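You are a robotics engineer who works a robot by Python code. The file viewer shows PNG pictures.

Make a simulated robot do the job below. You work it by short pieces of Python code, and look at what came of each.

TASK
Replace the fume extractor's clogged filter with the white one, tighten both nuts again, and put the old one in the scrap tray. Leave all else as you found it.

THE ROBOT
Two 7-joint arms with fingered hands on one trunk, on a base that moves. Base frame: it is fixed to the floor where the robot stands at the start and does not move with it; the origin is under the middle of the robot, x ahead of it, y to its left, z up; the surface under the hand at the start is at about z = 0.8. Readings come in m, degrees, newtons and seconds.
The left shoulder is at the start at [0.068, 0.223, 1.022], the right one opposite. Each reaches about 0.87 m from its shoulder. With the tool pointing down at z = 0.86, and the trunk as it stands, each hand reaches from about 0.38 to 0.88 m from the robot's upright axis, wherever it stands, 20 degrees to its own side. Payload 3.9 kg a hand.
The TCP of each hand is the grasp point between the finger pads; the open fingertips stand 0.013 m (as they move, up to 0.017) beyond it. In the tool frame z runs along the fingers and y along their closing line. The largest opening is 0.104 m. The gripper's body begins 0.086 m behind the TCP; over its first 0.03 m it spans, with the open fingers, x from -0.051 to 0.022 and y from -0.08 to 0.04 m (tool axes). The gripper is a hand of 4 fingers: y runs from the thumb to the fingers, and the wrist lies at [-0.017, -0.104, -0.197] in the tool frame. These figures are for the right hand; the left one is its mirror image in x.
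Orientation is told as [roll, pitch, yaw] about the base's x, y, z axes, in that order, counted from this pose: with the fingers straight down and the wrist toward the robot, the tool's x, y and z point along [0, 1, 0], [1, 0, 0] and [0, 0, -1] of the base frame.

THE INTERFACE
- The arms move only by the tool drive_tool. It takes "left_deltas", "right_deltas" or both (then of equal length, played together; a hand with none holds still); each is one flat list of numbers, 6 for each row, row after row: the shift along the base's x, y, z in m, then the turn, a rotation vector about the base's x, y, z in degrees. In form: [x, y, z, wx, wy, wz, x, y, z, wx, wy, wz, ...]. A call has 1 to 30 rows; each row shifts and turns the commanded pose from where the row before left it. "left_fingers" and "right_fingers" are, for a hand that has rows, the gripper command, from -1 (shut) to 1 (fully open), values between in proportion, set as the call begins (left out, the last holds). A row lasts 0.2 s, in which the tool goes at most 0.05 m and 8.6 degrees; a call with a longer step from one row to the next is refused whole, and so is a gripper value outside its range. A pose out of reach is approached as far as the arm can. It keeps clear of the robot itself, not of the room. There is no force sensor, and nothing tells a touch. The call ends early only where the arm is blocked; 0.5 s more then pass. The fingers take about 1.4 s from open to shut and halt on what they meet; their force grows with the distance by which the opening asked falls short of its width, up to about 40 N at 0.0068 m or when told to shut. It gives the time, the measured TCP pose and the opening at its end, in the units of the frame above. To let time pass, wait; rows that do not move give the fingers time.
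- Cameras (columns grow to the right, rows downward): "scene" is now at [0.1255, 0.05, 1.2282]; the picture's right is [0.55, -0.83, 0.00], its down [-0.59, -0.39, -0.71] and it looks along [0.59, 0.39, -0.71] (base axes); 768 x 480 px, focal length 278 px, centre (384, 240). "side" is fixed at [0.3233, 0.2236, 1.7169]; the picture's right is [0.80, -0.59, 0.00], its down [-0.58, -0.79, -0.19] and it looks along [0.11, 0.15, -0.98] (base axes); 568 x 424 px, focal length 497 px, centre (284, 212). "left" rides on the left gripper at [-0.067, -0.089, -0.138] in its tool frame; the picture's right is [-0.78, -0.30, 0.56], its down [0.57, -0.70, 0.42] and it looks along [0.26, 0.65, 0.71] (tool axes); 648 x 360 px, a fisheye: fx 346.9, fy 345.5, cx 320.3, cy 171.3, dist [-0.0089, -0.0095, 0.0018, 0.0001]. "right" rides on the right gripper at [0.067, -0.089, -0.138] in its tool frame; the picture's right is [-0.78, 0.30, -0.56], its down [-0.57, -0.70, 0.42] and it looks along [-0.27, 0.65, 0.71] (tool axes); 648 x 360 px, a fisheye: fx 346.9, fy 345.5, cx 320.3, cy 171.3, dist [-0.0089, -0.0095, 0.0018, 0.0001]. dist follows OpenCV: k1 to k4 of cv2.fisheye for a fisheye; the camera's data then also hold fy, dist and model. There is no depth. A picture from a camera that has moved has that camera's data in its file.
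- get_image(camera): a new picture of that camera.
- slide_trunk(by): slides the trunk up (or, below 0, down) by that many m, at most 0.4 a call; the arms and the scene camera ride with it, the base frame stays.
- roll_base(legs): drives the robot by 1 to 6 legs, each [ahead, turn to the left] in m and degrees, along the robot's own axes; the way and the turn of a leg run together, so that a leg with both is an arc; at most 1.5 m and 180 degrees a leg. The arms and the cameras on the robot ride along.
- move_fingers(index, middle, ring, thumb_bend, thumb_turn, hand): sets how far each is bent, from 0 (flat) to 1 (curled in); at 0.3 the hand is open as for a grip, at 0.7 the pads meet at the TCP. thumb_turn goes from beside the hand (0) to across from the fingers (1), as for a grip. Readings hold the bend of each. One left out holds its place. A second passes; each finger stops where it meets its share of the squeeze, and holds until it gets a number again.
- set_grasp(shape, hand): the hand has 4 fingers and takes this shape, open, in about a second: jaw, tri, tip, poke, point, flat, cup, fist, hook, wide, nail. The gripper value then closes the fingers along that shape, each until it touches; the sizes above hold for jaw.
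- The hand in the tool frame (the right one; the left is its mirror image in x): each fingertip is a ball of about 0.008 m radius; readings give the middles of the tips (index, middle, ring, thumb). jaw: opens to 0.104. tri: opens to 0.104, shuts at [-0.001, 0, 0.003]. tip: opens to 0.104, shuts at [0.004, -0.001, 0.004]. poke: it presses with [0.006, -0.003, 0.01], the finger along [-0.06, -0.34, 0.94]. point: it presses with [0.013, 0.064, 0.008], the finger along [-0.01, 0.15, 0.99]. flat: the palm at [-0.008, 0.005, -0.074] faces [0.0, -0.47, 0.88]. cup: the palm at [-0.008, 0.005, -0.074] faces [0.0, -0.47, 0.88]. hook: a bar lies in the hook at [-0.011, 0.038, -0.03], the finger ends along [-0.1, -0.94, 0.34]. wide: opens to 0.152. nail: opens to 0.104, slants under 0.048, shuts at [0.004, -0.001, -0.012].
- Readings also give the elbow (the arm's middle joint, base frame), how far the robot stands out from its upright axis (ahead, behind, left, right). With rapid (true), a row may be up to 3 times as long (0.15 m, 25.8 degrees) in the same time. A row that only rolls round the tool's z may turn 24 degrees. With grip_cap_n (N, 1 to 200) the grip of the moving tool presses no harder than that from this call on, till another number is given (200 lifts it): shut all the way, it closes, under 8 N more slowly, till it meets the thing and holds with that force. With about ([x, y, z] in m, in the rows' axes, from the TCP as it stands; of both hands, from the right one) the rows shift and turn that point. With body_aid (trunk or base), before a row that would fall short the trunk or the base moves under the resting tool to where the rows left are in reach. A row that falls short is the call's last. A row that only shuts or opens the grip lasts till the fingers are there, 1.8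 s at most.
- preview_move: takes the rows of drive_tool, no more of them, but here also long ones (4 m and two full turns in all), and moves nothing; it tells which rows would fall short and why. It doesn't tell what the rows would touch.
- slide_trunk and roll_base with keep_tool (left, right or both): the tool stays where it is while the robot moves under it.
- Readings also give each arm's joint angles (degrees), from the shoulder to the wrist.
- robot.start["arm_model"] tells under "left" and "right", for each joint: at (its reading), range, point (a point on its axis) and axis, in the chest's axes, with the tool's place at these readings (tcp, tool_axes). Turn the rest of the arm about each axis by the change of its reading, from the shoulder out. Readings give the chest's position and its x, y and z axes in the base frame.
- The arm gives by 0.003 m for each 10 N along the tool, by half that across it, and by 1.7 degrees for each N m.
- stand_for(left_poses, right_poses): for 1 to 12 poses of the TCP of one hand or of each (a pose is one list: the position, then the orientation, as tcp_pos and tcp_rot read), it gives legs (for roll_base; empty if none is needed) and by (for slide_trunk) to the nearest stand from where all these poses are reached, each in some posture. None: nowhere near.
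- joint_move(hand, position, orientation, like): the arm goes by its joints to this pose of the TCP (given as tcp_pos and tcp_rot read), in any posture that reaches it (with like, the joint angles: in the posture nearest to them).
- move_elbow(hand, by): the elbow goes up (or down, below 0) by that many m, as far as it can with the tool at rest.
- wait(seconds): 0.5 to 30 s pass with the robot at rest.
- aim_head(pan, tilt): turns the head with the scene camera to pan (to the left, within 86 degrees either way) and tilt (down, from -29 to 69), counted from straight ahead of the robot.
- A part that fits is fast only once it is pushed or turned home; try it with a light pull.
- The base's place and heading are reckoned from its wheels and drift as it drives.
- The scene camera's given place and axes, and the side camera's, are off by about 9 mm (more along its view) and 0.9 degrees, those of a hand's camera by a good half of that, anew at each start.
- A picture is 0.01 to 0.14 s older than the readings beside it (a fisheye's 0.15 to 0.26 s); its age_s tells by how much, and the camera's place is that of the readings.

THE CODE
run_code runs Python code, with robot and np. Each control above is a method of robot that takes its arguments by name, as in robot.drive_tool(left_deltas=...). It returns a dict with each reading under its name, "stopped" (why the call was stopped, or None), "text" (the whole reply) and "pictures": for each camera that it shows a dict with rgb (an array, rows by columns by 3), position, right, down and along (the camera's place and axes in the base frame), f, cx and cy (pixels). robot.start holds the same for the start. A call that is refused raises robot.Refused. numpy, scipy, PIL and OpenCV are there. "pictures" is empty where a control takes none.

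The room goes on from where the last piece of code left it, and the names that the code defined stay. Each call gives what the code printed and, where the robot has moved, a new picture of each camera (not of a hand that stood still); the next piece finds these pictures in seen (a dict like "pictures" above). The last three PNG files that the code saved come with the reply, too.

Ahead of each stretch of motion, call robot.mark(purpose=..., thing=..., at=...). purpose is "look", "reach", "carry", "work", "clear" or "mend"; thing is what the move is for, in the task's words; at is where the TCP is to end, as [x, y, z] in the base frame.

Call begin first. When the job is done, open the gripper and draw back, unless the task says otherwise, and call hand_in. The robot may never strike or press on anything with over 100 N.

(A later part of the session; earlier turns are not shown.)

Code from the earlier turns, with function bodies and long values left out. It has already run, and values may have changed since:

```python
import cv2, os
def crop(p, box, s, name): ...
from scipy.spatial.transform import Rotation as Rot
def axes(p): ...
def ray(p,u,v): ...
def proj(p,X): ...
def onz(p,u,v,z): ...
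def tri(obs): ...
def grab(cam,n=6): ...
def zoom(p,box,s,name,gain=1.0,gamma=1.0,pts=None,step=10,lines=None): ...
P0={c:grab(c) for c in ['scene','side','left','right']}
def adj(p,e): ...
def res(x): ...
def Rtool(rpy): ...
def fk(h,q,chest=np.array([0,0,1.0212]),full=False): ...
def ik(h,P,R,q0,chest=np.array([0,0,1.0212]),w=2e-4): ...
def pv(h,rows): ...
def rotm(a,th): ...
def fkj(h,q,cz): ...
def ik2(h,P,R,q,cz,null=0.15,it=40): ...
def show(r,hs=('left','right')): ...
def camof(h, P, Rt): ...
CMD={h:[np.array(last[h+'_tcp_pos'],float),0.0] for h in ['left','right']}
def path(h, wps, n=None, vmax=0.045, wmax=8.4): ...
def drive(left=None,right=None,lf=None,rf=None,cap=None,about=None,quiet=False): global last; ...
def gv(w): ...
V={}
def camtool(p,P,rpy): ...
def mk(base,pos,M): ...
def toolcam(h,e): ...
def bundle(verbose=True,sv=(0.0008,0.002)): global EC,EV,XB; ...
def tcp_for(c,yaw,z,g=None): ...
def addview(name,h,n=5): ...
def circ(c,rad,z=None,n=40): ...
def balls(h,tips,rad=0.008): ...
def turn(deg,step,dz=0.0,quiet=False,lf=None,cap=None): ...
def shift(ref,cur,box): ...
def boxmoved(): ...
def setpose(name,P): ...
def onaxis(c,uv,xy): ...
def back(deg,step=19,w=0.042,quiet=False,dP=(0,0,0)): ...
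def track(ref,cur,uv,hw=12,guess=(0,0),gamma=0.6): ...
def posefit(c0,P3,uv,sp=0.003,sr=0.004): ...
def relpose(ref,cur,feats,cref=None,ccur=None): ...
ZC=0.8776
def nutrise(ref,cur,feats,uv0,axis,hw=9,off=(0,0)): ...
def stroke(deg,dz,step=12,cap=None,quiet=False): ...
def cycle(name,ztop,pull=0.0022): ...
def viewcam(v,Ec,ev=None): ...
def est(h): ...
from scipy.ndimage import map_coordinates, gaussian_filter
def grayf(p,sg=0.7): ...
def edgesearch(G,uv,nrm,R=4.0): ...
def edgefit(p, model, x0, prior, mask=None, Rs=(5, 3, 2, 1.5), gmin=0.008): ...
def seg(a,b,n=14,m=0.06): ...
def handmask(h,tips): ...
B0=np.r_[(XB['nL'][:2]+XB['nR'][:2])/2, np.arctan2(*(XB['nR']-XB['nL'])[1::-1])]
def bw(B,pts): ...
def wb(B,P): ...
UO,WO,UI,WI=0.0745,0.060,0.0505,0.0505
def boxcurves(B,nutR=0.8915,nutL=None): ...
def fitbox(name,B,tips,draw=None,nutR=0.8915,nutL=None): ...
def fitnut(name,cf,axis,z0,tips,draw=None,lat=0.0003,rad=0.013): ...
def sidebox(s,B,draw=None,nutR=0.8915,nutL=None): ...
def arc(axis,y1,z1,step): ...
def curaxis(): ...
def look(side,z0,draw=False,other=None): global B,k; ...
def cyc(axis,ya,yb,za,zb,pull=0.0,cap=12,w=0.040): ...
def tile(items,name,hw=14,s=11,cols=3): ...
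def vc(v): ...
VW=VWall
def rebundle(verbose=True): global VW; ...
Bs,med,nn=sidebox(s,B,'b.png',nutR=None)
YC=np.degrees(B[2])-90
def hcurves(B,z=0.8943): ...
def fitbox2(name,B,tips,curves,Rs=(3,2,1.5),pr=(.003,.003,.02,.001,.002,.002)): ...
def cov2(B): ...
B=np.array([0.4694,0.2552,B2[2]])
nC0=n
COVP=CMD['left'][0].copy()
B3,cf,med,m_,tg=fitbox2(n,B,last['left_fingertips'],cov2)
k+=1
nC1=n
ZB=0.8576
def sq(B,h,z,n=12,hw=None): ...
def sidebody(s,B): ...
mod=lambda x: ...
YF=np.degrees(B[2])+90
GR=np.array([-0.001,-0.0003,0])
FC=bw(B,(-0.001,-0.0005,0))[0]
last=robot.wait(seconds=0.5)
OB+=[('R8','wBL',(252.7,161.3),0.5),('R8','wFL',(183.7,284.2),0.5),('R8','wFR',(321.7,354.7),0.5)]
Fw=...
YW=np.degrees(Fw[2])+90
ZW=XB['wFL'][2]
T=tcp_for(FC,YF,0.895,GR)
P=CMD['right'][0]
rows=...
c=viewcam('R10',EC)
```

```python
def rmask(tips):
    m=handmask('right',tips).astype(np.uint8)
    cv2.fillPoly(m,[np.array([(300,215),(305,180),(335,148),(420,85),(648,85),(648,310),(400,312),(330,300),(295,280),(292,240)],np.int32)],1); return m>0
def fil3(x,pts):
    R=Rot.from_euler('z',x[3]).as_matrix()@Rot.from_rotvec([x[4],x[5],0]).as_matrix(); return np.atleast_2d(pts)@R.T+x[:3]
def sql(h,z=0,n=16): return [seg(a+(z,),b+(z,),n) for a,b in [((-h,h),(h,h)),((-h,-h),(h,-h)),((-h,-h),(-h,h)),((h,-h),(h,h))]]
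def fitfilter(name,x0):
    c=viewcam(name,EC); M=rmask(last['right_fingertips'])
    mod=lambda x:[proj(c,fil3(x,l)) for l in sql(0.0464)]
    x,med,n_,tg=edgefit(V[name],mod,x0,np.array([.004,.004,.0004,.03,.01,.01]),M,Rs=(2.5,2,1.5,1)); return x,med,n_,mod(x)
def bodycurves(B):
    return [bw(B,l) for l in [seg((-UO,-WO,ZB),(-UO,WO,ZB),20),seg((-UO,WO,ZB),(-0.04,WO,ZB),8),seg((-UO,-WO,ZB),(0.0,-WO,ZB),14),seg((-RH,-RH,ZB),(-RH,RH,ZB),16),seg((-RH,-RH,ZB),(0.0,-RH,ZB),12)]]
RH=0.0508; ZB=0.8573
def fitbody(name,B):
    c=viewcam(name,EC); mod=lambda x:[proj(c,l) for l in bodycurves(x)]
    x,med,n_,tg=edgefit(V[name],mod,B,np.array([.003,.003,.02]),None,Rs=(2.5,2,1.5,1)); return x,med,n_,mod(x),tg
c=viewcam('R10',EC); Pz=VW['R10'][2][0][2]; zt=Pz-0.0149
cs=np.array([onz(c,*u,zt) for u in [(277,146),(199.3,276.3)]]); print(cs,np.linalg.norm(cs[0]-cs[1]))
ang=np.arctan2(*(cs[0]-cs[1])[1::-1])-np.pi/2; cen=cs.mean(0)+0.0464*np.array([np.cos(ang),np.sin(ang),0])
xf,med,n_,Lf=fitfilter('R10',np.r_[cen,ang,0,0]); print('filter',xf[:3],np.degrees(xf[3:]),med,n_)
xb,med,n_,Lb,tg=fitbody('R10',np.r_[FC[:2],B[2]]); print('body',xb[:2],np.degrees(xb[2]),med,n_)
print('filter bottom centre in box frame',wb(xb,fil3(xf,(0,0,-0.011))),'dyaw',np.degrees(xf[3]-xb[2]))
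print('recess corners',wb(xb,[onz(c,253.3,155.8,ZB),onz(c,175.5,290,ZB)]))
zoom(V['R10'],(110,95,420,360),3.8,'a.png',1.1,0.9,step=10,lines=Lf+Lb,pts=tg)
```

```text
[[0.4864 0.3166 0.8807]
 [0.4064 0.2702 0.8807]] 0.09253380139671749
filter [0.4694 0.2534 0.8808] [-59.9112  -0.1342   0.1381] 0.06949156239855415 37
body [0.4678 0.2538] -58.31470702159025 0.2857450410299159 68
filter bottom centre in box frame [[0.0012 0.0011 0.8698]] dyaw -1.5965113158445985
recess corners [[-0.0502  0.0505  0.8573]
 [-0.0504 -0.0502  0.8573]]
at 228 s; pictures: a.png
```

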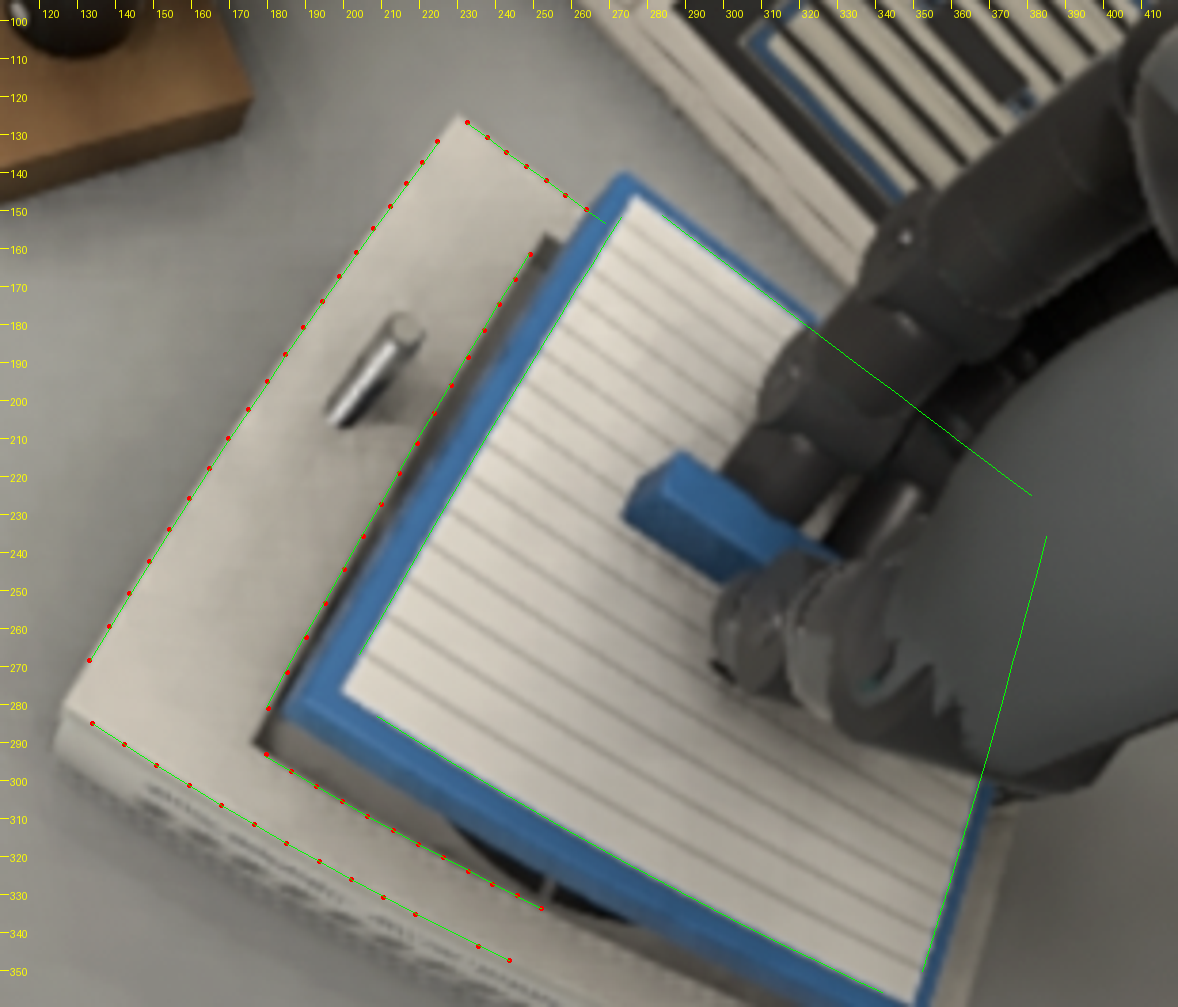

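```python
d=xb[:2]-xf[:2]; dy=np.degrees(xb[2]-xf[3])
r=drive(right=[[d[0]/2,d[1]/2,-0.005,0,0,dy/2],[d[0]/2,d[1]/2,-0.0045,0,0,dy/2],[0]*6,[0]*6])
def filtercheck(name,prev,xf):
    addview(name,'right',8); setpose(name,est('right'))
    Pa,ra=VW[prev][2]; Pb,rb=VW[name][2]; dR=Rtool(rb)@Rtool(ra).T
    x0=np.r_[Pb+dR@(xf[:3]-Pa),xf[3]+np.radians(rb[2]-ra[2]),xf[4:]]
    x,med,n_,Lf=fitfilter(name,x0); print('filter',x[:3],np.degrees(x[3:]),med,n_,'slip',x[:3]-x0[:3])
    xb,med,n_,Lb,tg=fitbody(name,np.r_[FC[:2],B[2]]); print('body',xb[:2],np.degrees(xb[2]),med,n_)
    print('filter bottom centre in box frame',wb(xb,fil3(x,(0,0,-0.011))),'dyaw',np.degrees(x[3]-xb[2]))
    zoom(V[name],(110,95,420,360),3.8,'a.png',1.1,0.9,step=10,lines=Lb[:3],pts=tg)
    return x,xb
xf,xb=filtercheck('R11','R10',xf)
```

```text
right cmd [0.4666 0.2572 0.8855] 33.3 meas [0.4669, 0.2565, 0.8863] [-0.1, 0.0, 33.4] w 0.0025 bend [0.69, 0.69, 1.0, 0.69, 1.0] 
    tips [[0.0079, 0.0099, 0.0043], [-0.0104, 0.0086, 0.0039], [-0.0299, -0.0049, -0.0635], [0.0002, -0.0095, 0.0034]] q [87, 6, -86, 71, -125, 55, -116]
R11 cmd [0.4666 0.2572 0.8855] read [0.4669, 0.2565, 0.8863] cam [0.4667 0.2566 0.8847] fk [0.4672 0.2557 0.8865]
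filter [0.4682 0.2541 0.8711] [-58.4127  -0.26     0.201 ] 0.04642277080663649 37 slip [-0.0001 -0.      0.0001]
body [0.4679 0.2548] -58.20789167163979 0.302664951279151 68
filter bottom centre in box frame [[ 0.0008 -0.0001  0.8601]] dyaw -0.20479998490405493
at 229 s; pictures: scene, right, side, a.png
```

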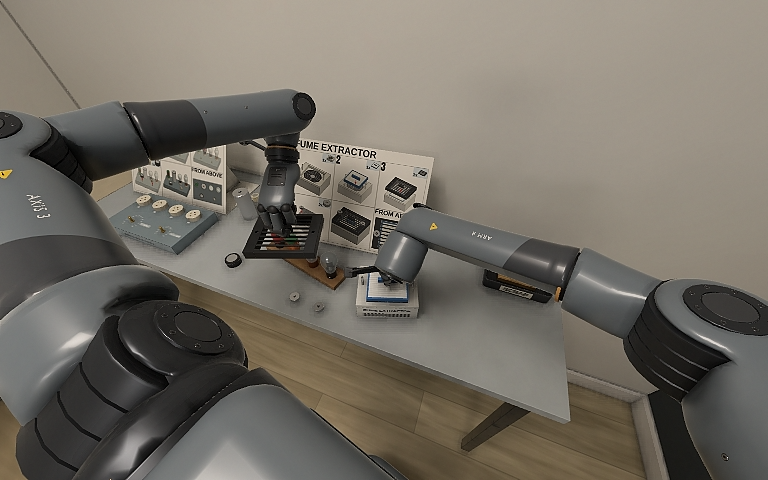

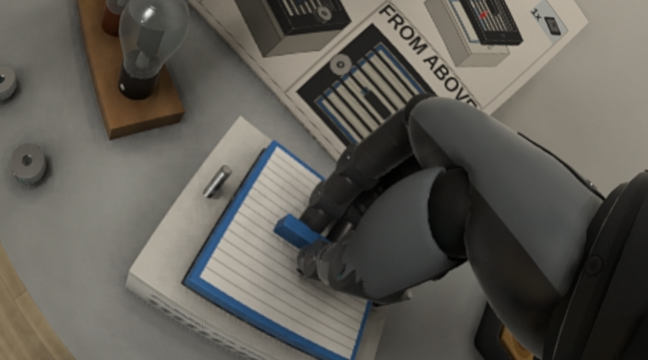

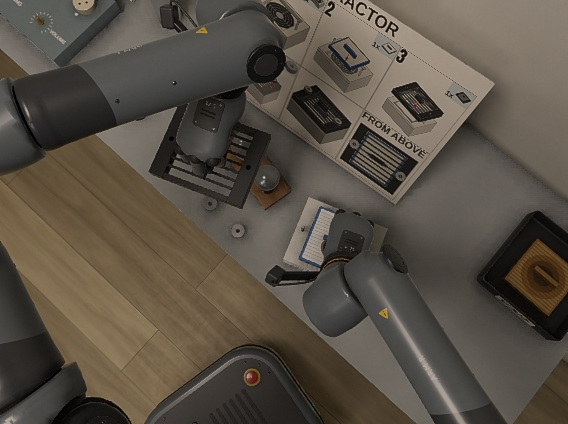

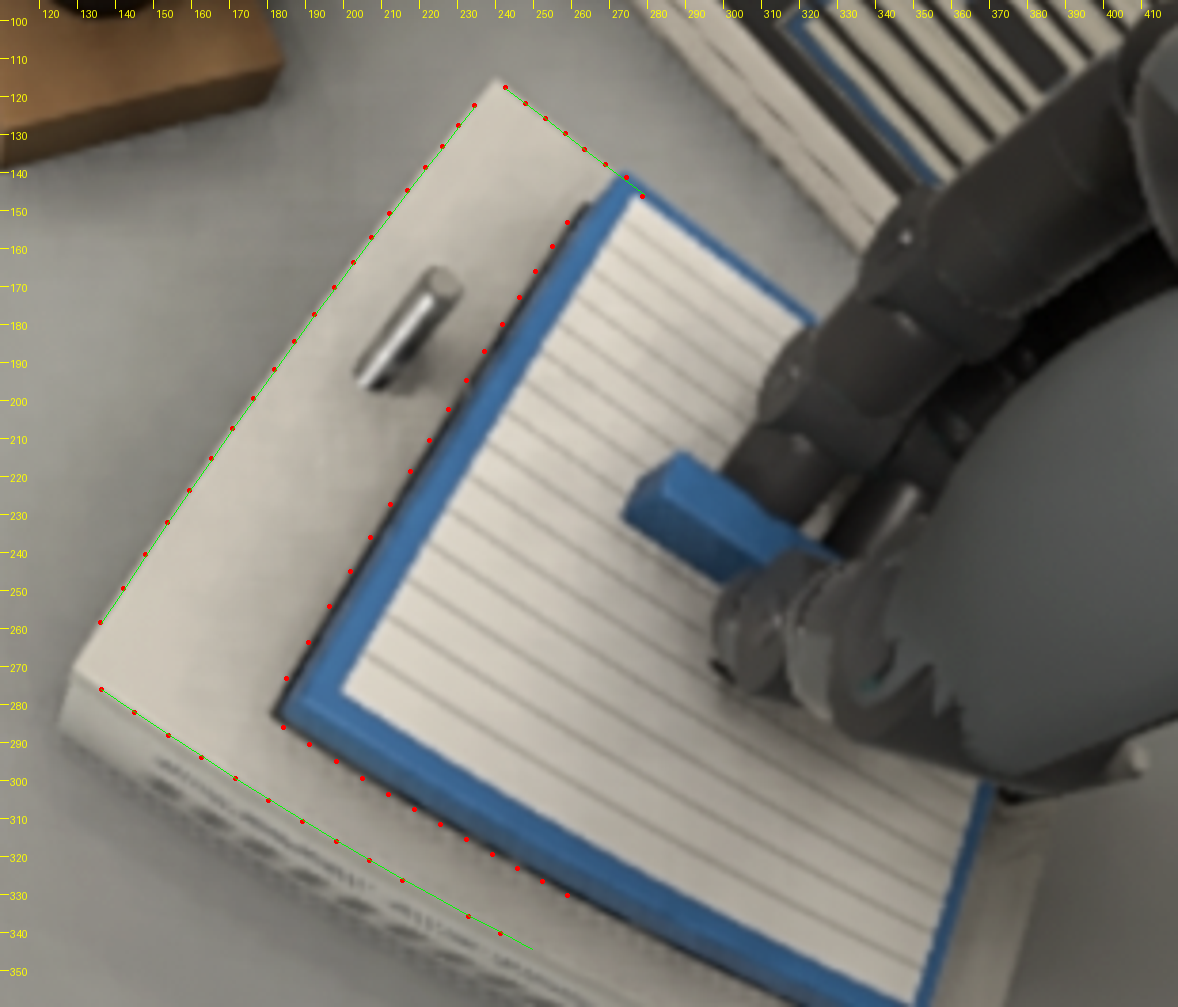

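```python
d=(xb[:2]-xf[:2])*0.9
r=drive(right=[[d[0],d[1],-0.001,0,0,0.2],[0,0,-0.002,0,0,0],[0,0,-0.002,0,0,0],[0,0,-0.003,0,0,0],[0,0,-0.003,0,0,0],[0,0,-0.003,0,0,0],[0]*6,[0]*6])
xf,xb=filtercheck('R12','R11',xf)
```

```text
right cmd [0.4662 0.2578 0.8715] 33.5 meas [0.467, 0.2571, 0.8722] [-0.1, -0.1, 33.4] w 0.0025 bend [0.69, 0.69, 1.0, 0.69, 1.0] 
    tips [[0.0079, 0.0099, 0.0043], [-0.0104, 0.0086, 0.0039], [-0.0299, -0.0049, -0.0635], [0.0002, -0.0095, 0.0034]] q [86, 4, -87, 70, -126, 54, -116]
R12 cmd [0.4662 0.2578 0.8715] read [0.467, 0.2571, 0.8722] cam [0.4665 0.2585 0.8731] fk [0.4657 0.2573 0.8739]
filter [0.4678 0.2553 0.8585] [-58.179    0.0304   0.1947] 0.04141295953491459 37 slip [ 0.0001 -0.0002  0.0002]
body [0.4677 0.2551] -58.20115251046386 0.28846508612025074 70
filter bottom centre in box frame [[-0.0001  0.0002  0.8475]] dyaw 0.022117105643152404
at 230 s; pictures: scene, right, side, a.png
```

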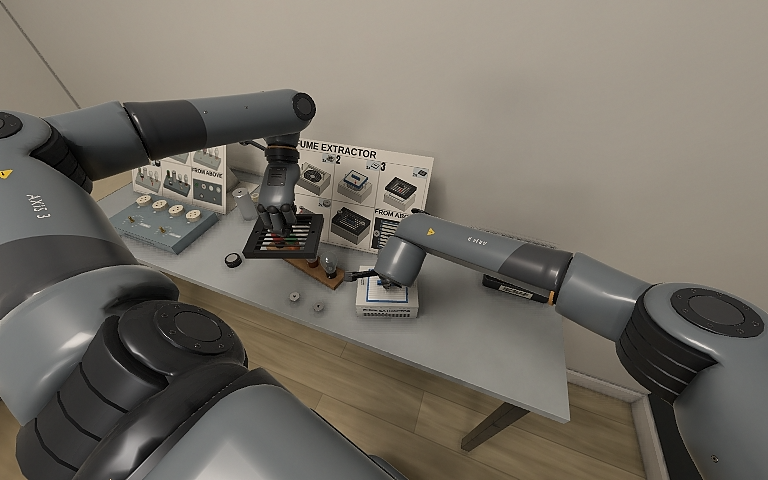

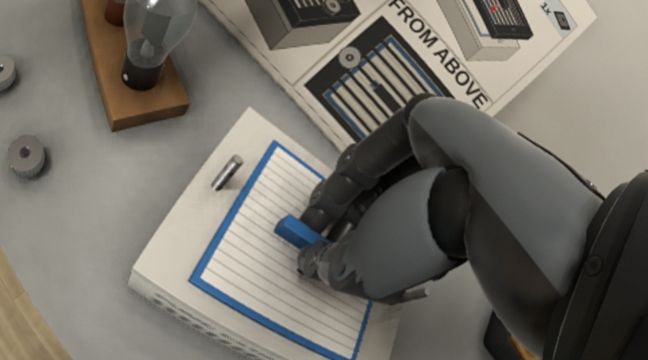

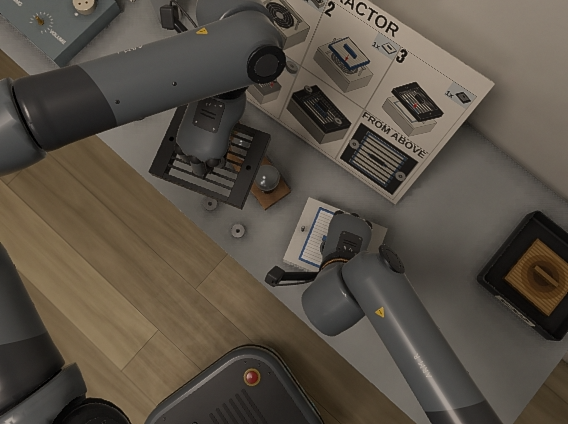

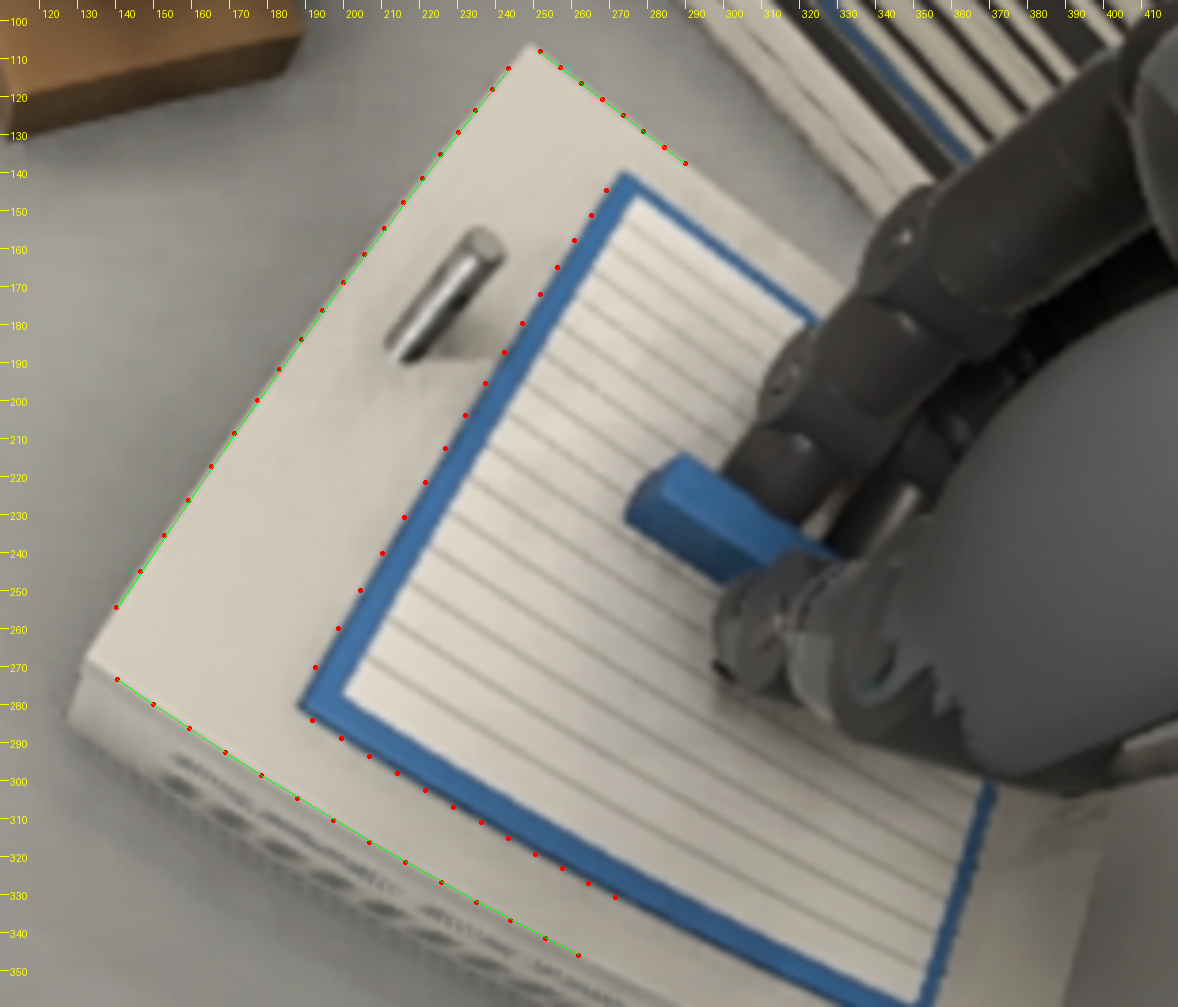

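```python
robot.mark(purpose='work',thing='white filter',at=[0.466,0.258,0.871])
r=drive(right=[[0,0,-0.002,0,0,0],[0]*6])
xf,xb=filtercheck('R13','R12',xf)
robot.mark(purpose='clear',thing='white filter',at=[0.57,-0.08,1.0])
r=drive(right=[[0]*6,[0,0,0.002,0,0,0]],rf=gv(0.026))
P=CMD['right'][0]
r=drive(right=path('right',[(P+[0,0,0.02],CMD['right'][1],0.01),(P+[0.005,-0.02,0.065],31,0.025),((0.53,0.06,0.98),24,0.045),((0.56,-0.10,1.0),18,0.042)]))
s=grab('side',8); V['S4']=s; sc=grab('scene',6); V['C4']=sc
zoom(s,(275,185,400,300),8,'b.png',1.3,0.8)
sd=viewcam('S0',EC); print(sidebody(V['S2'],B),sidebody(s,B))
```

```text
right cmd [0.4662 0.2578 0.8695] 33.5 meas [0.4667, 0.257, 0.8721] [0.0, 0.0, 33.3] w 0.0026 bend [0.69, 0.69, 1.0, 0.69, 1.0] 
    tips [[0.0079, 0.0099, 0.0043], [-0.0104, 0.0086, 0.0039], [-0.0299, -0.0049, -0.0635], [0.0002, -0.0095, 0.0034]] q [86, 4, -87, 70, -126, 54, -116]
R13 cmd [0.4662 0.2578 0.8695] read [0.4667, 0.257, 0.8721] cam [0.4658 0.258  0.8726] fk [0.4669 0.2577 0.8724]
filter [0.4678 0.2551 0.858 ] [-58.2466   0.0604   0.219 ] 0.0479123303782966 37 slip [ 0.     -0.0001  0.0001]
body [0.4676 0.2549] -58.280649442455804 0.28931036823079426 70
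filter bottom centre in box frame [[-0.0001  0.0003  0.847 ]] dyaw 0.03409106194407989
right cmd [0.4662 0.2578 0.8715] 33.5 meas [0.465, 0.2593, 0.8729] [0.1, 0.1, 33.3] w 0.0305 bend [0.59, 0.6, 0.95, 0.58, 1.0] 
    tips [[0.0097, 0.0229, 0.0038], [-0.0118, 0.0204, 0.0042], [-0.0299, -0.0071, -0.0541], [-0.0001, -0.0214, 0.0021]] q [86, 4, -87, 70, -126, 54, -116]
right cmd [ 0.56 -0.1   1.  ] 18.0 meas [0.5609, -0.1002, 1.0021] [0.1, 0.1, 18.2] w 0.0259 bend [0.6, 0.6, 0.95, 0.6, 1.0] 
    tips [[0.0094, 0.0204, 0.0043], [-0.0118, 0.0204, 0.0042], [-0.0299, -0.0071, -0.0541], [0.0008, -0.0229, 0.0041]] q [85, 71, -83, 107, -108, 51, -134]
(array([ 0.468 ,  0.2549, -1.0179]), 0.21519325244403845) (array([ 0.468 ,  0.2549, -1.0176]), 0.22362583467588237)
at 236 s; pictures: scene, right, side, a.png, b.png
```

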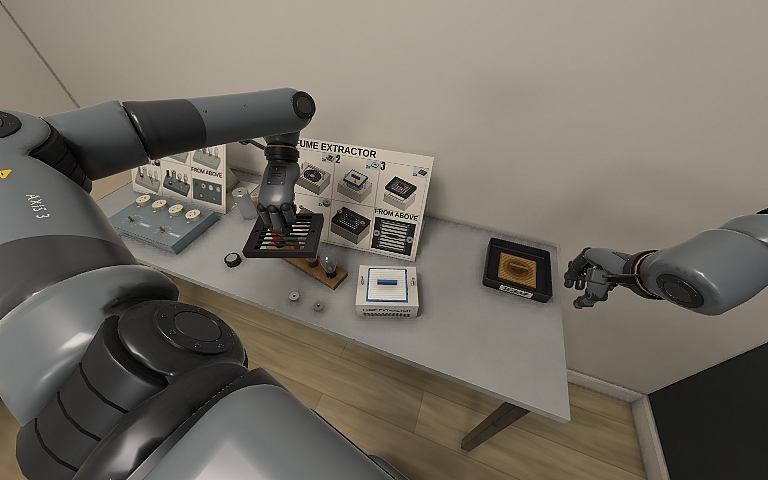

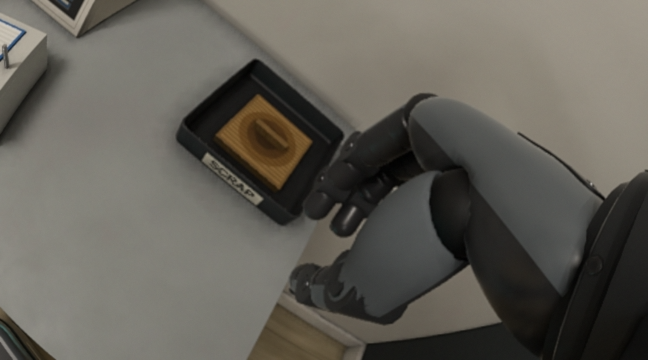

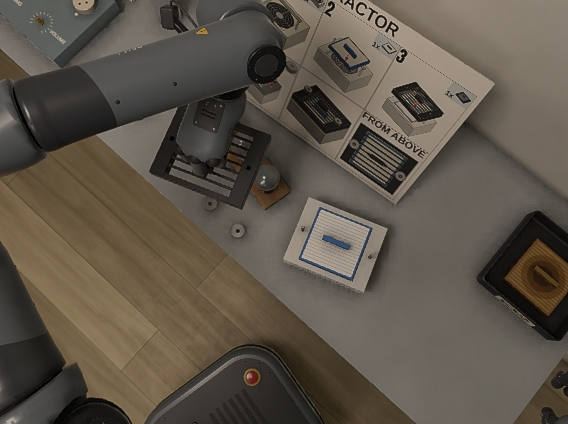

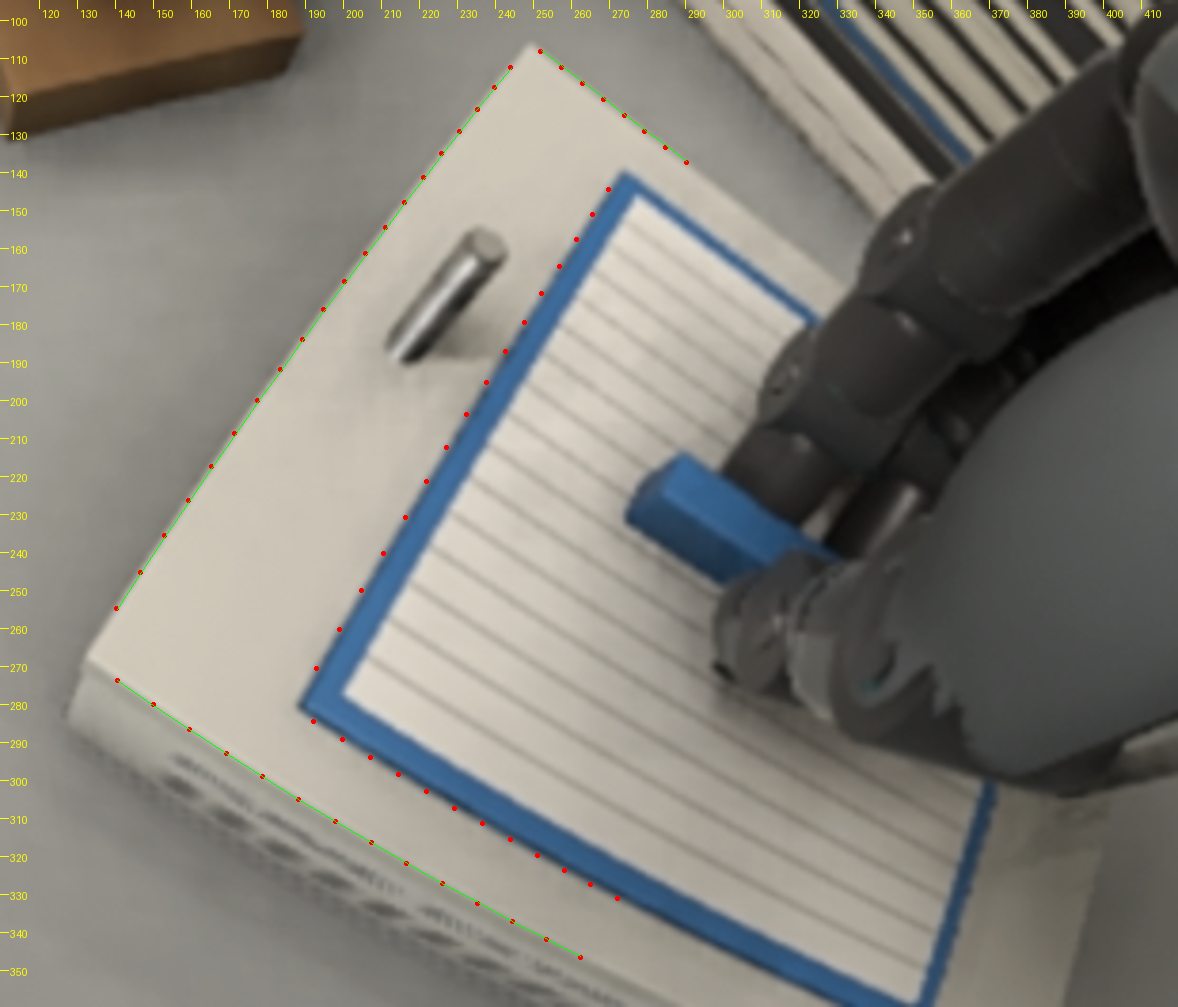

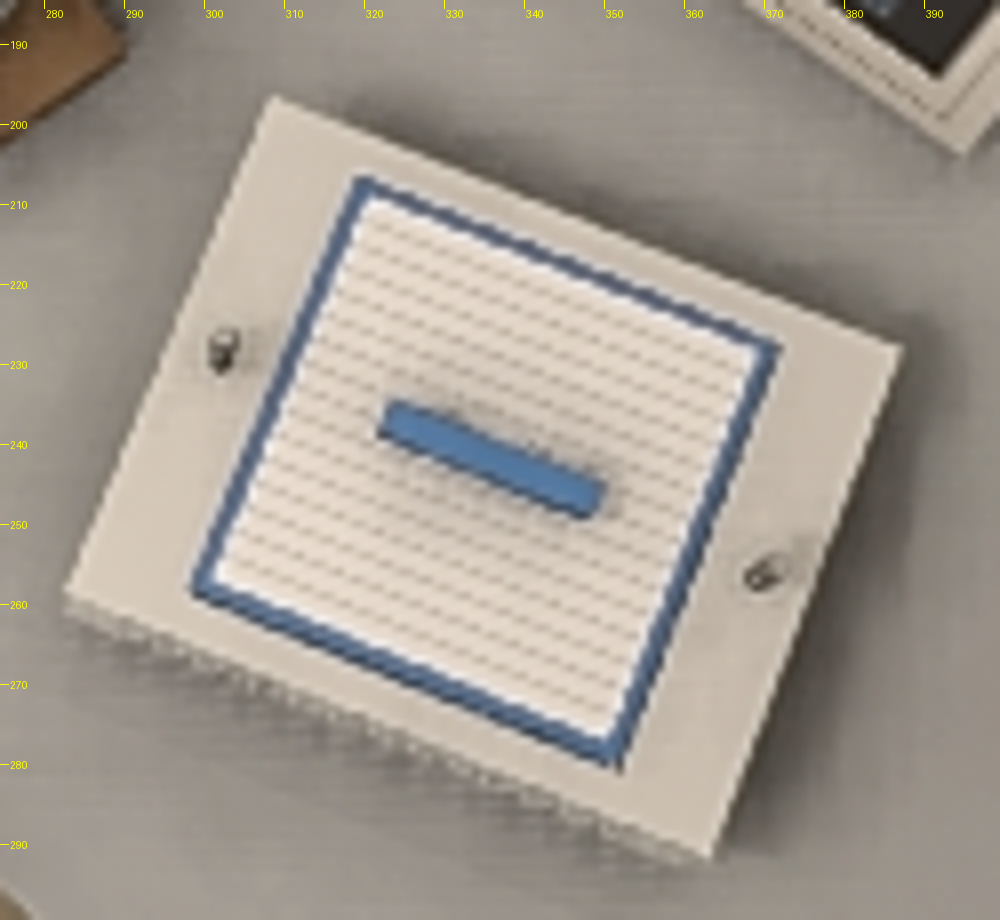

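```python
robot.mark(purpose='carry',thing='cover',at=[float(COVP[0]),float(COVP[1]),0.893])
last=robot.slide_trunk(by=0.105,keep_tool='both'); show(last)
print('est',est('left'),'cmd',CMD['left'])
CMD['left'][0]=est('left')
T=np.array([0.4679,0.2560,0.933])
rows=path('left',[((0.44,0.31,1.012),YC,0.035),((T[0]-0.008,T[1]+0.01,0.975),YC,0.035),(T+[0,0,0.015],YC,0.02),(T,YC,0.008)])
r=drive(np.r_[rows,np.zeros((2,6))])
k+=1; n=f'L{k}'; c=addview(n,'left',8); setpose(n,est('left')); nC2=n
for uv in [(389,99),(511,276),(464,304),(423,184),(330,225),(232,330)]: print(uv,track(V[nC1],V[n],uv,hw=9)[0],track(V[nC0],V[n],uv,hw=9)[0])
zoom(V[n],(200,60,560,360),3.2,'a.png',1.6,0.6,step=20)
```

```text
t 238.1 stopped None base [0.0009, -0.0025, 0.2] chest [-0.0006, 0.0005, 1.3139]
left [0.3737, 0.471, 1.0193] [0.0, 0.2, -148.7] w 0.0046 bend [0.68, 0.68, 1.0, 0.67, 1.0] 
   tips [[-0.0076, 0.0101, 0.0041], [0.0102, 0.0108, 0.0032], [0.03, -0.0036, -0.0641], [0.0003, -0.012, 0.0035]] 
   q [27.8, 94.2, -42.3, 99.4, 118.9, -100.2, -135.9] elb [0.1386, 0.5062, 1.3369]
right [0.5613, -0.1003, 1.0016] [0.0, 0.1, 18.2] w 0.0259 bend [0.6, 0.6, 0.95, 0.6, 1.0] 
   tips [[0.0094, 0.0204, 0.0043], [-0.0118, 0.0204, 0.0042], [-0.0299, -0.0071, -0.0541], [0.0008, -0.0229, 0.0041]] 
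   q [77.2, 64.3, -88.0, 103.1, -120.9, 43.6, -126.5] elb [0.3046, -0.4175, 1.3412]
est [0.3724 0.4705 1.0196] cmd [array([0.37, 0.47, 1.02]), np.float64(-148.43132139263767)]
left cmd [0.4679 0.256  0.933 ] -148.4 meas [0.4674, 0.255, 0.9345] [0.0, 0.1, -148.7] w 0.0047 bend [0.68, 0.69, 1.0, 0.67, 1.0] 
    tips [[-0.0076, 0.0101, 0.0041], [0.0102, 0.0108, 0.0032], [0.03, -0.0036, -0.0641], [0.0003, -0.0132, 0.0035]] q [42, 59, -51, 92, 104, -97, -112]
L37 cmd [0.4679 0.256  0.933 ] read [0.4674, 0.255, 0.9345] cam [0.4666 0.2539 0.9341] fk [0.4673 0.2564 0.934 ]
(389, 99) [389.2361 101.2057] [390.0036 103.0058]
(511, 276) [513.0201 274.8893] [513.4139 275.8796]
(464, 304) [465.9299 303.603 ] [466.6782 304.9171]
(423, 184) [423.6207 184.4871] None
(330, 225) [330.6417 226.3371] [330.5892 227.6116]
(232, 330) [232.033  330.7677] [231.0258 329.9037]
at 241 s; pictures: scene, left, side, a.png
```

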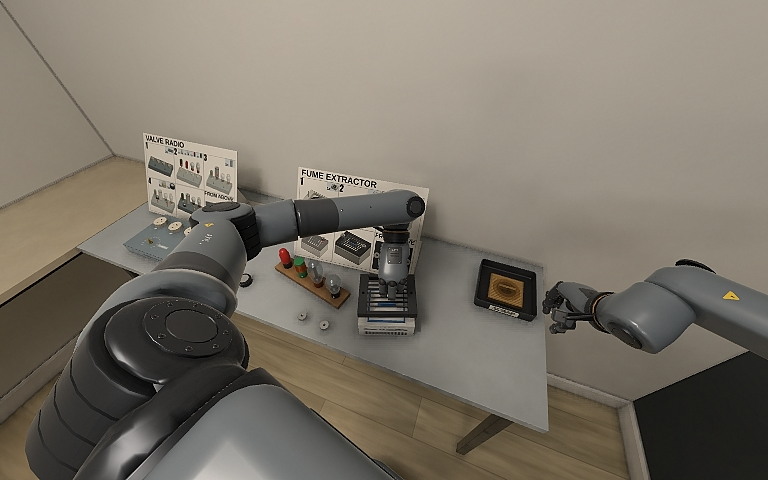

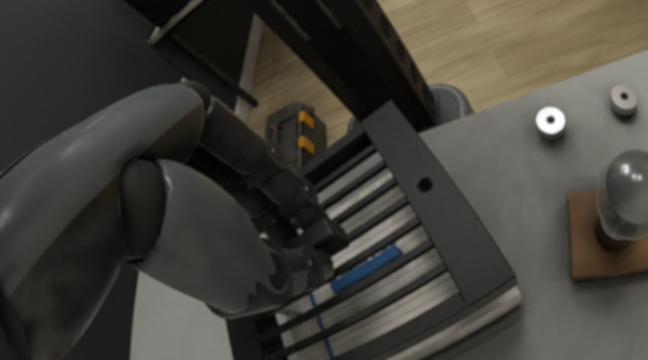

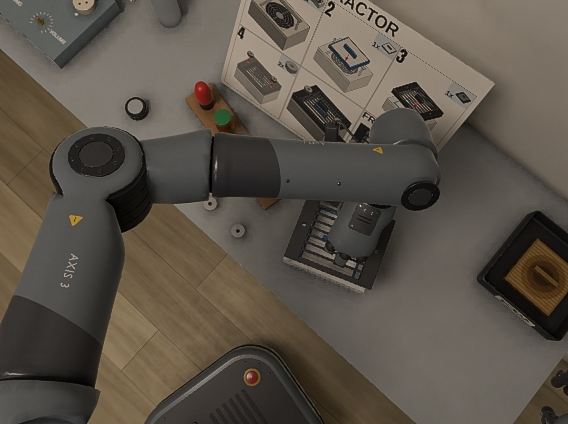

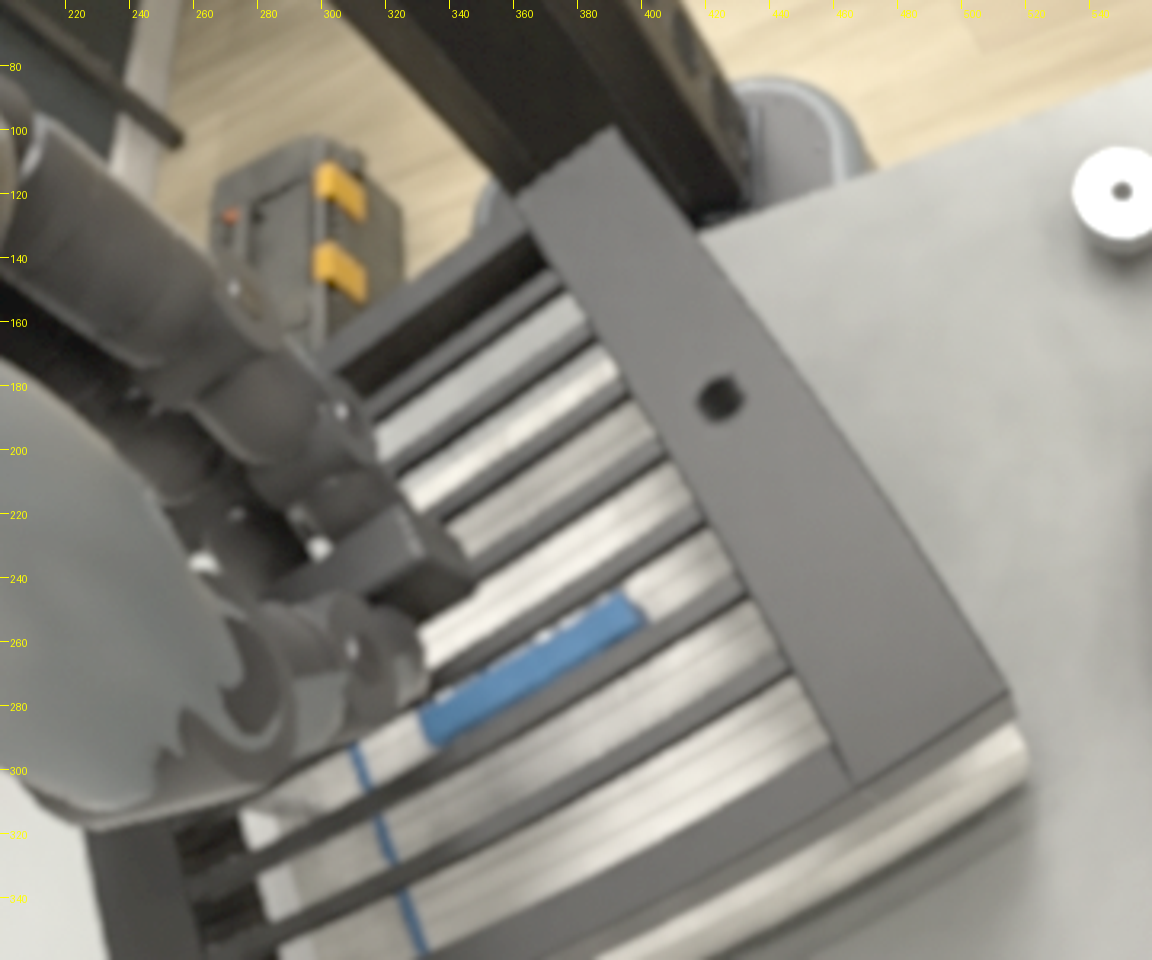

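```python
def covl():
    return [seg((-UO,-WO,0),(-UO,WO,0),24),seg((-UO,-WO,0),(0.02,-WO,0),18),seg((UO,0.02,0),(UO,WO,0),8),seg((-0.0518,-0.05,0),(-0.0518,0.05,0),24),
            seg((-0.05,0.0515,0),(0.0,0.0515,0),10),seg((-0.05,-0.0515,0),(0.01,-0.0515,0),10),seg((-UO,WO,-0.0203),(0.0,WO,-0.0203),14)]
def fitcover(name,c,x0,pr=(.003,.003,.001,.02,.03,.03),Rs=(3,2,1.5,1)):
    M=handmask('left',[[-0.0076,0.0101,0.0041],[0.0102,0.0108,0.0032],[0.03,-0.0036,-0.0641],[0.0003,-0.0125,0.0035]])
    mod=lambda x:[proj(c,fil3(x,l)) for l in covl()]
    x,med,n_,tg=edgefit(V[name],mod,x0,np.array(pr),M,Rs=Rs); return x,med,n_,mod(x),tg
c0=viewcam(nC0,EC)
xc0,med,n_,L_,tg=fitcover(nC0,c0,np.r_[B3[:2],ZC,B3[2],0,0],pr=(.003,.003,.0003,.02,.002,.002)); print('seated',xc0[:3],np.degrees(xc0[3:]),med,n_)
# static features of the seated picture, as 3D points in its frame
SF=[((547,87.5),0.8125),((627,62),0.8125),((571,167),0.8148),((579,268),0.8148)]
def camfromstatic(cur):
    cc=viewcam(cur,EC); P3=[];U=[]
    for uv,z in SF:
        Xp=onz(c0,*uv,z); pr=proj(cc,Xp)
        # warp the reference patch to the current view over the plane z
        gx,gy=np.meshgrid(np.arange(-11,12)+round(pr[0]),np.arange(-11,12)+round(pr[1]))
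        W3=np.array([onz(cc,a,b,z) for a,b in zip(gx.ravel(),gy.ravel())]); q=proj(c0,W3)
        g=lambda p:(cv2.cvtColor(p['rgb'],cv2.COLOR_RGB2GRAY).astype(np.float32)/255)**0.6
        t=map_coordinates(g(V[nC0]),[q[:,1],q[:,0]],order=1).reshape(23,23).astype(np.float32)
        W=np.array([[1,0,gx[0,0]],[0,1,gy[0,0]]],np.float32)
        try: co,W=cv2.findTransformECC(t,g(V[cur]),W,cv2.MOTION_TRANSLATION,(3,100,1e-6),None,3)
        except cv2.error: continue
        if co>0.9: P3.append(Xp);U.append(pr+W[:,2]-[gx[0,0],gy[0,0]])
    cf,e,rms=posefit(cc,np.array(P3),np.array(U),sp=0.0012,sr=0.0015); print('cam',len(P3),e,'rms %.2f'%rms); return cf
def covercheck(cur,prev,xprev,draw='a.png'):
    cf=camfromstatic(cur); cp=prev
    dR=axes(cf)@axes(cp).T; x0=np.r_[cf['position']+dR@(xprev[:3]-cp['position']),xprev[3]+Rot.from_matrix(dR).as_rotvec()[2],xprev[4:]]
    x,med,n_,L_,tg=fitcover(cur,cf,x0,Rs=(5,3,2,1.5,1)); print('cover',x[:3],np.degrees(x[3:]),med,n_)
    Bq=np.r_[xc0[:2],xc0[3]]
    hb=wb(Bq,fil3(x,[(-0.063,0,-0.0203),(0.063,0,-0.0203)])); print('hole bottoms - studs (mm)',((hb-[[-0.063,0,0.8886],[0.063,0,0.8886]])*1000).round(1).tolist())
    zoom(V[cur],(200,60,560,360),3.2,draw,1.6,0.6,step=20,lines=L_+[proj(cf,fil3(x,circ((-0.063,0,0),0.0035)))],pts=tg)
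    return cf,x
cf1,xc1=covercheck(nC1,c0,xc0)
cf2,xc2=covercheck(nC2,cf1,xc1)
p=grab('right',6); zoom(p,(0,0,110,150),6,'b.png',1.4,0.7)
```

```text
seated [0.4686 0.2564 0.8775] [-58.3535  -0.2098  -0.0043] 0.20345706074915168 90
cam 4 [-0.0005  0.0002 -0.0023  0.     -0.0001 -0.0005] rms 0.22
cover [0.4711 0.2562 0.9184] [-58.2318  -1.0353  -1.3504] 0.14235313240077424 91
hole bottoms - studs (mm) [[2.0, 1.4, 8.0], [1.9, 1.7, 11.0]]
cam 4 [ 0.001   0.0003 -0.0004  0.0006  0.0006  0.0005] rms 0.47
cover [0.4701 0.2562 0.9173] [-57.4626   0.0411  -1.2182] 0.2254654318095486 90
hole bottoms - studs (mm) [[1.4, 0.2, 7.1], [1.3, 2.1, 9.7]]
at 241 s; pictures: a.png, b.png
```

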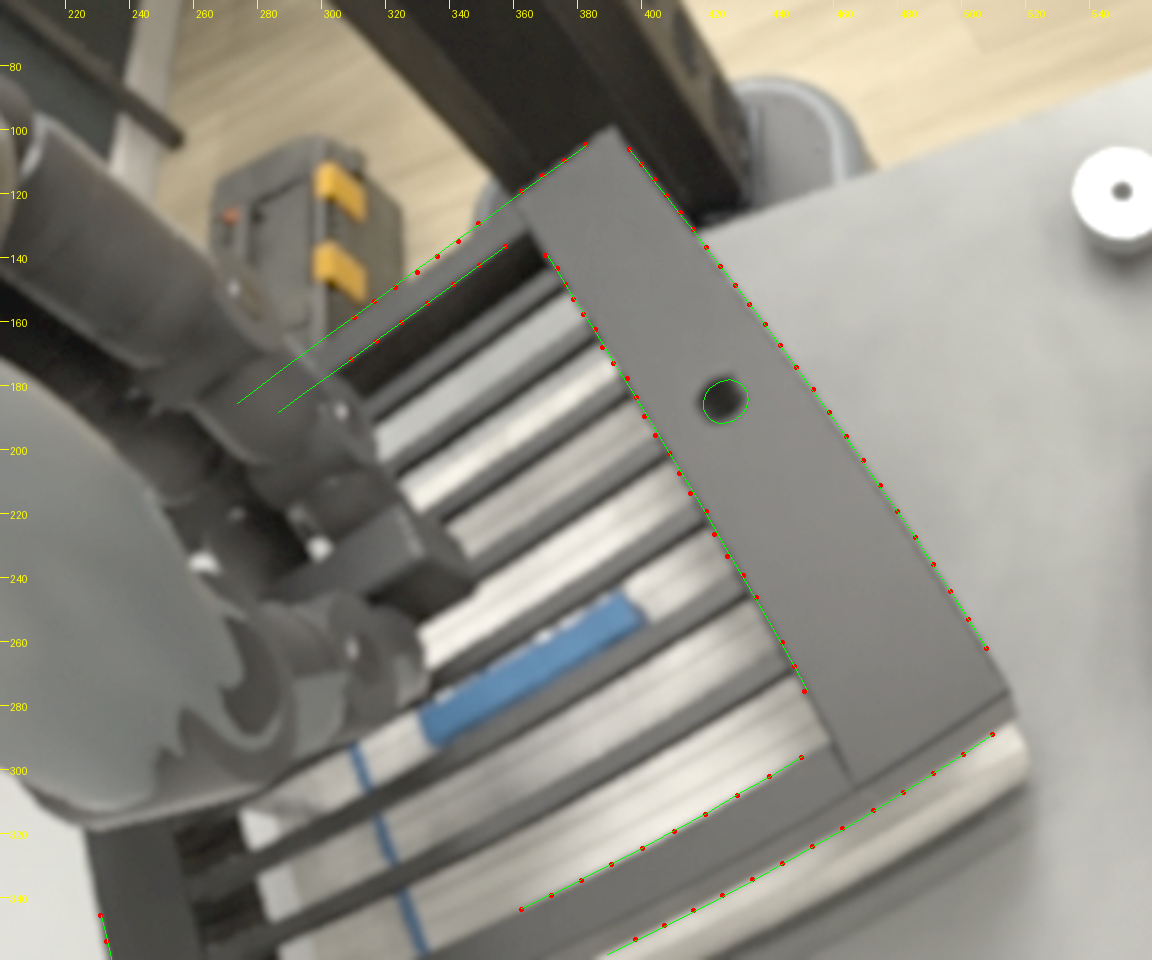

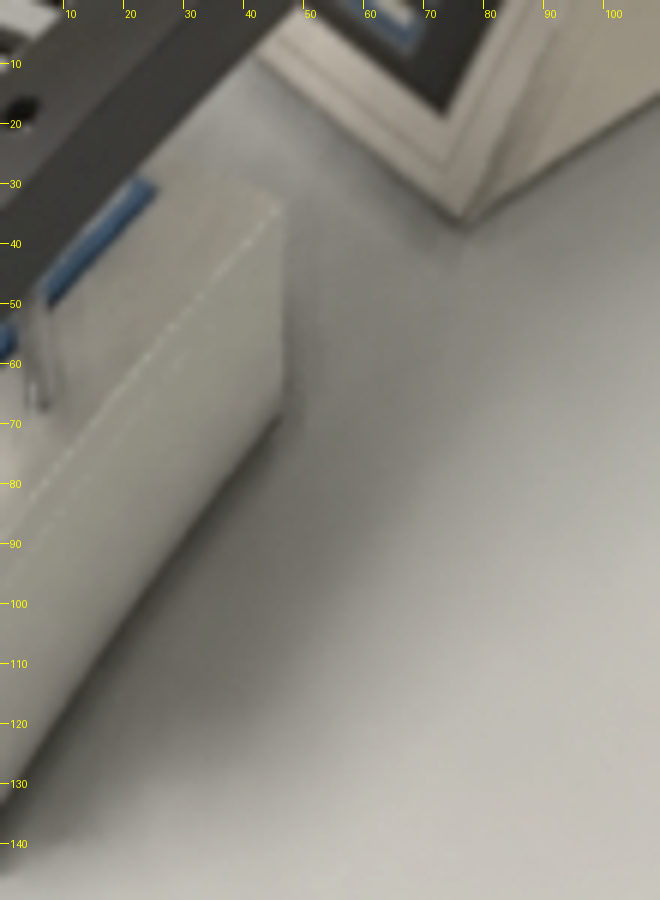

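```python
sd=viewcam('S0',EC)
def sidecover(s,x0,draw=None):
    cur=[seg((-UO,-WO,0),(UO,-WO,0),30),seg((-UO,-WO,0),(-UO,0.03,0),20),seg((UO,-WO,0),(UO,0.03,0),20)]
    full=lambda y:np.r_[y[:2],x0[2],y[2],x0[4:]]
    mod=lambda y:[proj(sd,fil3(full(y),l)) for l in cur]
    y,med,n_,tg=edgefit(s,mod,x0[[0,1,3]],np.array([.005,.005,.05]),None,Rs=(1.5,1.2,1))
    if draw: zoom(s,(275,185,400,300),8,draw,1.4,0.7,lines=mod(y),pts=tg)
    return full(y),med
# the same three edges on the start picture and body of then give the method's own offset
ys0,_=sidecover(P0['side'],np.r_[B0[:2],ZC,B0[2],0,0]); yb0,_,_=sidebox(P0['side'],B0,nutR=None); print('bias',ys0[[0,1,3]]-yb0)
s=grab('side',10); ys,med=sidecover(s,xc2,'a.png'); Bb,_=sidebody(V['S4'],B)
print('cover',ys[:3],np.degrees(ys[3]),med,'body',Bb[:2],np.degrees(Bb[2]),'seated before',Bs[:2],np.degrees(Bs[2]))
yy=ys.copy(); yy[[0,1,3]]-=ys0[[0,1,3]]-yb0
for ref in (Bb,Bs): print(((wb(ref,fil3(yy,[(-0.063,0,-0.0203),(0.063,0,-0.0203)]))-[[-0.063,0,0.8886],[0.063,0,0.8886]])*1000).round(1).tolist())
```

```text
bias [-0.0006 -0.0003  0.0008]
cover [0.4688 0.2548 0.9173] -57.52144119943184 0.21277247622923404 body [0.468  0.2549] -58.30632922405673 seated before [0.468  0.2546] -58.436230318368224
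[[1.0, 0.4, 7.1], [0.9, 2.0, 9.7]]
[[0.8, 0.4, 7.1], [0.7, 2.4, 9.7]]
at 241 s; pictures: a.png
```

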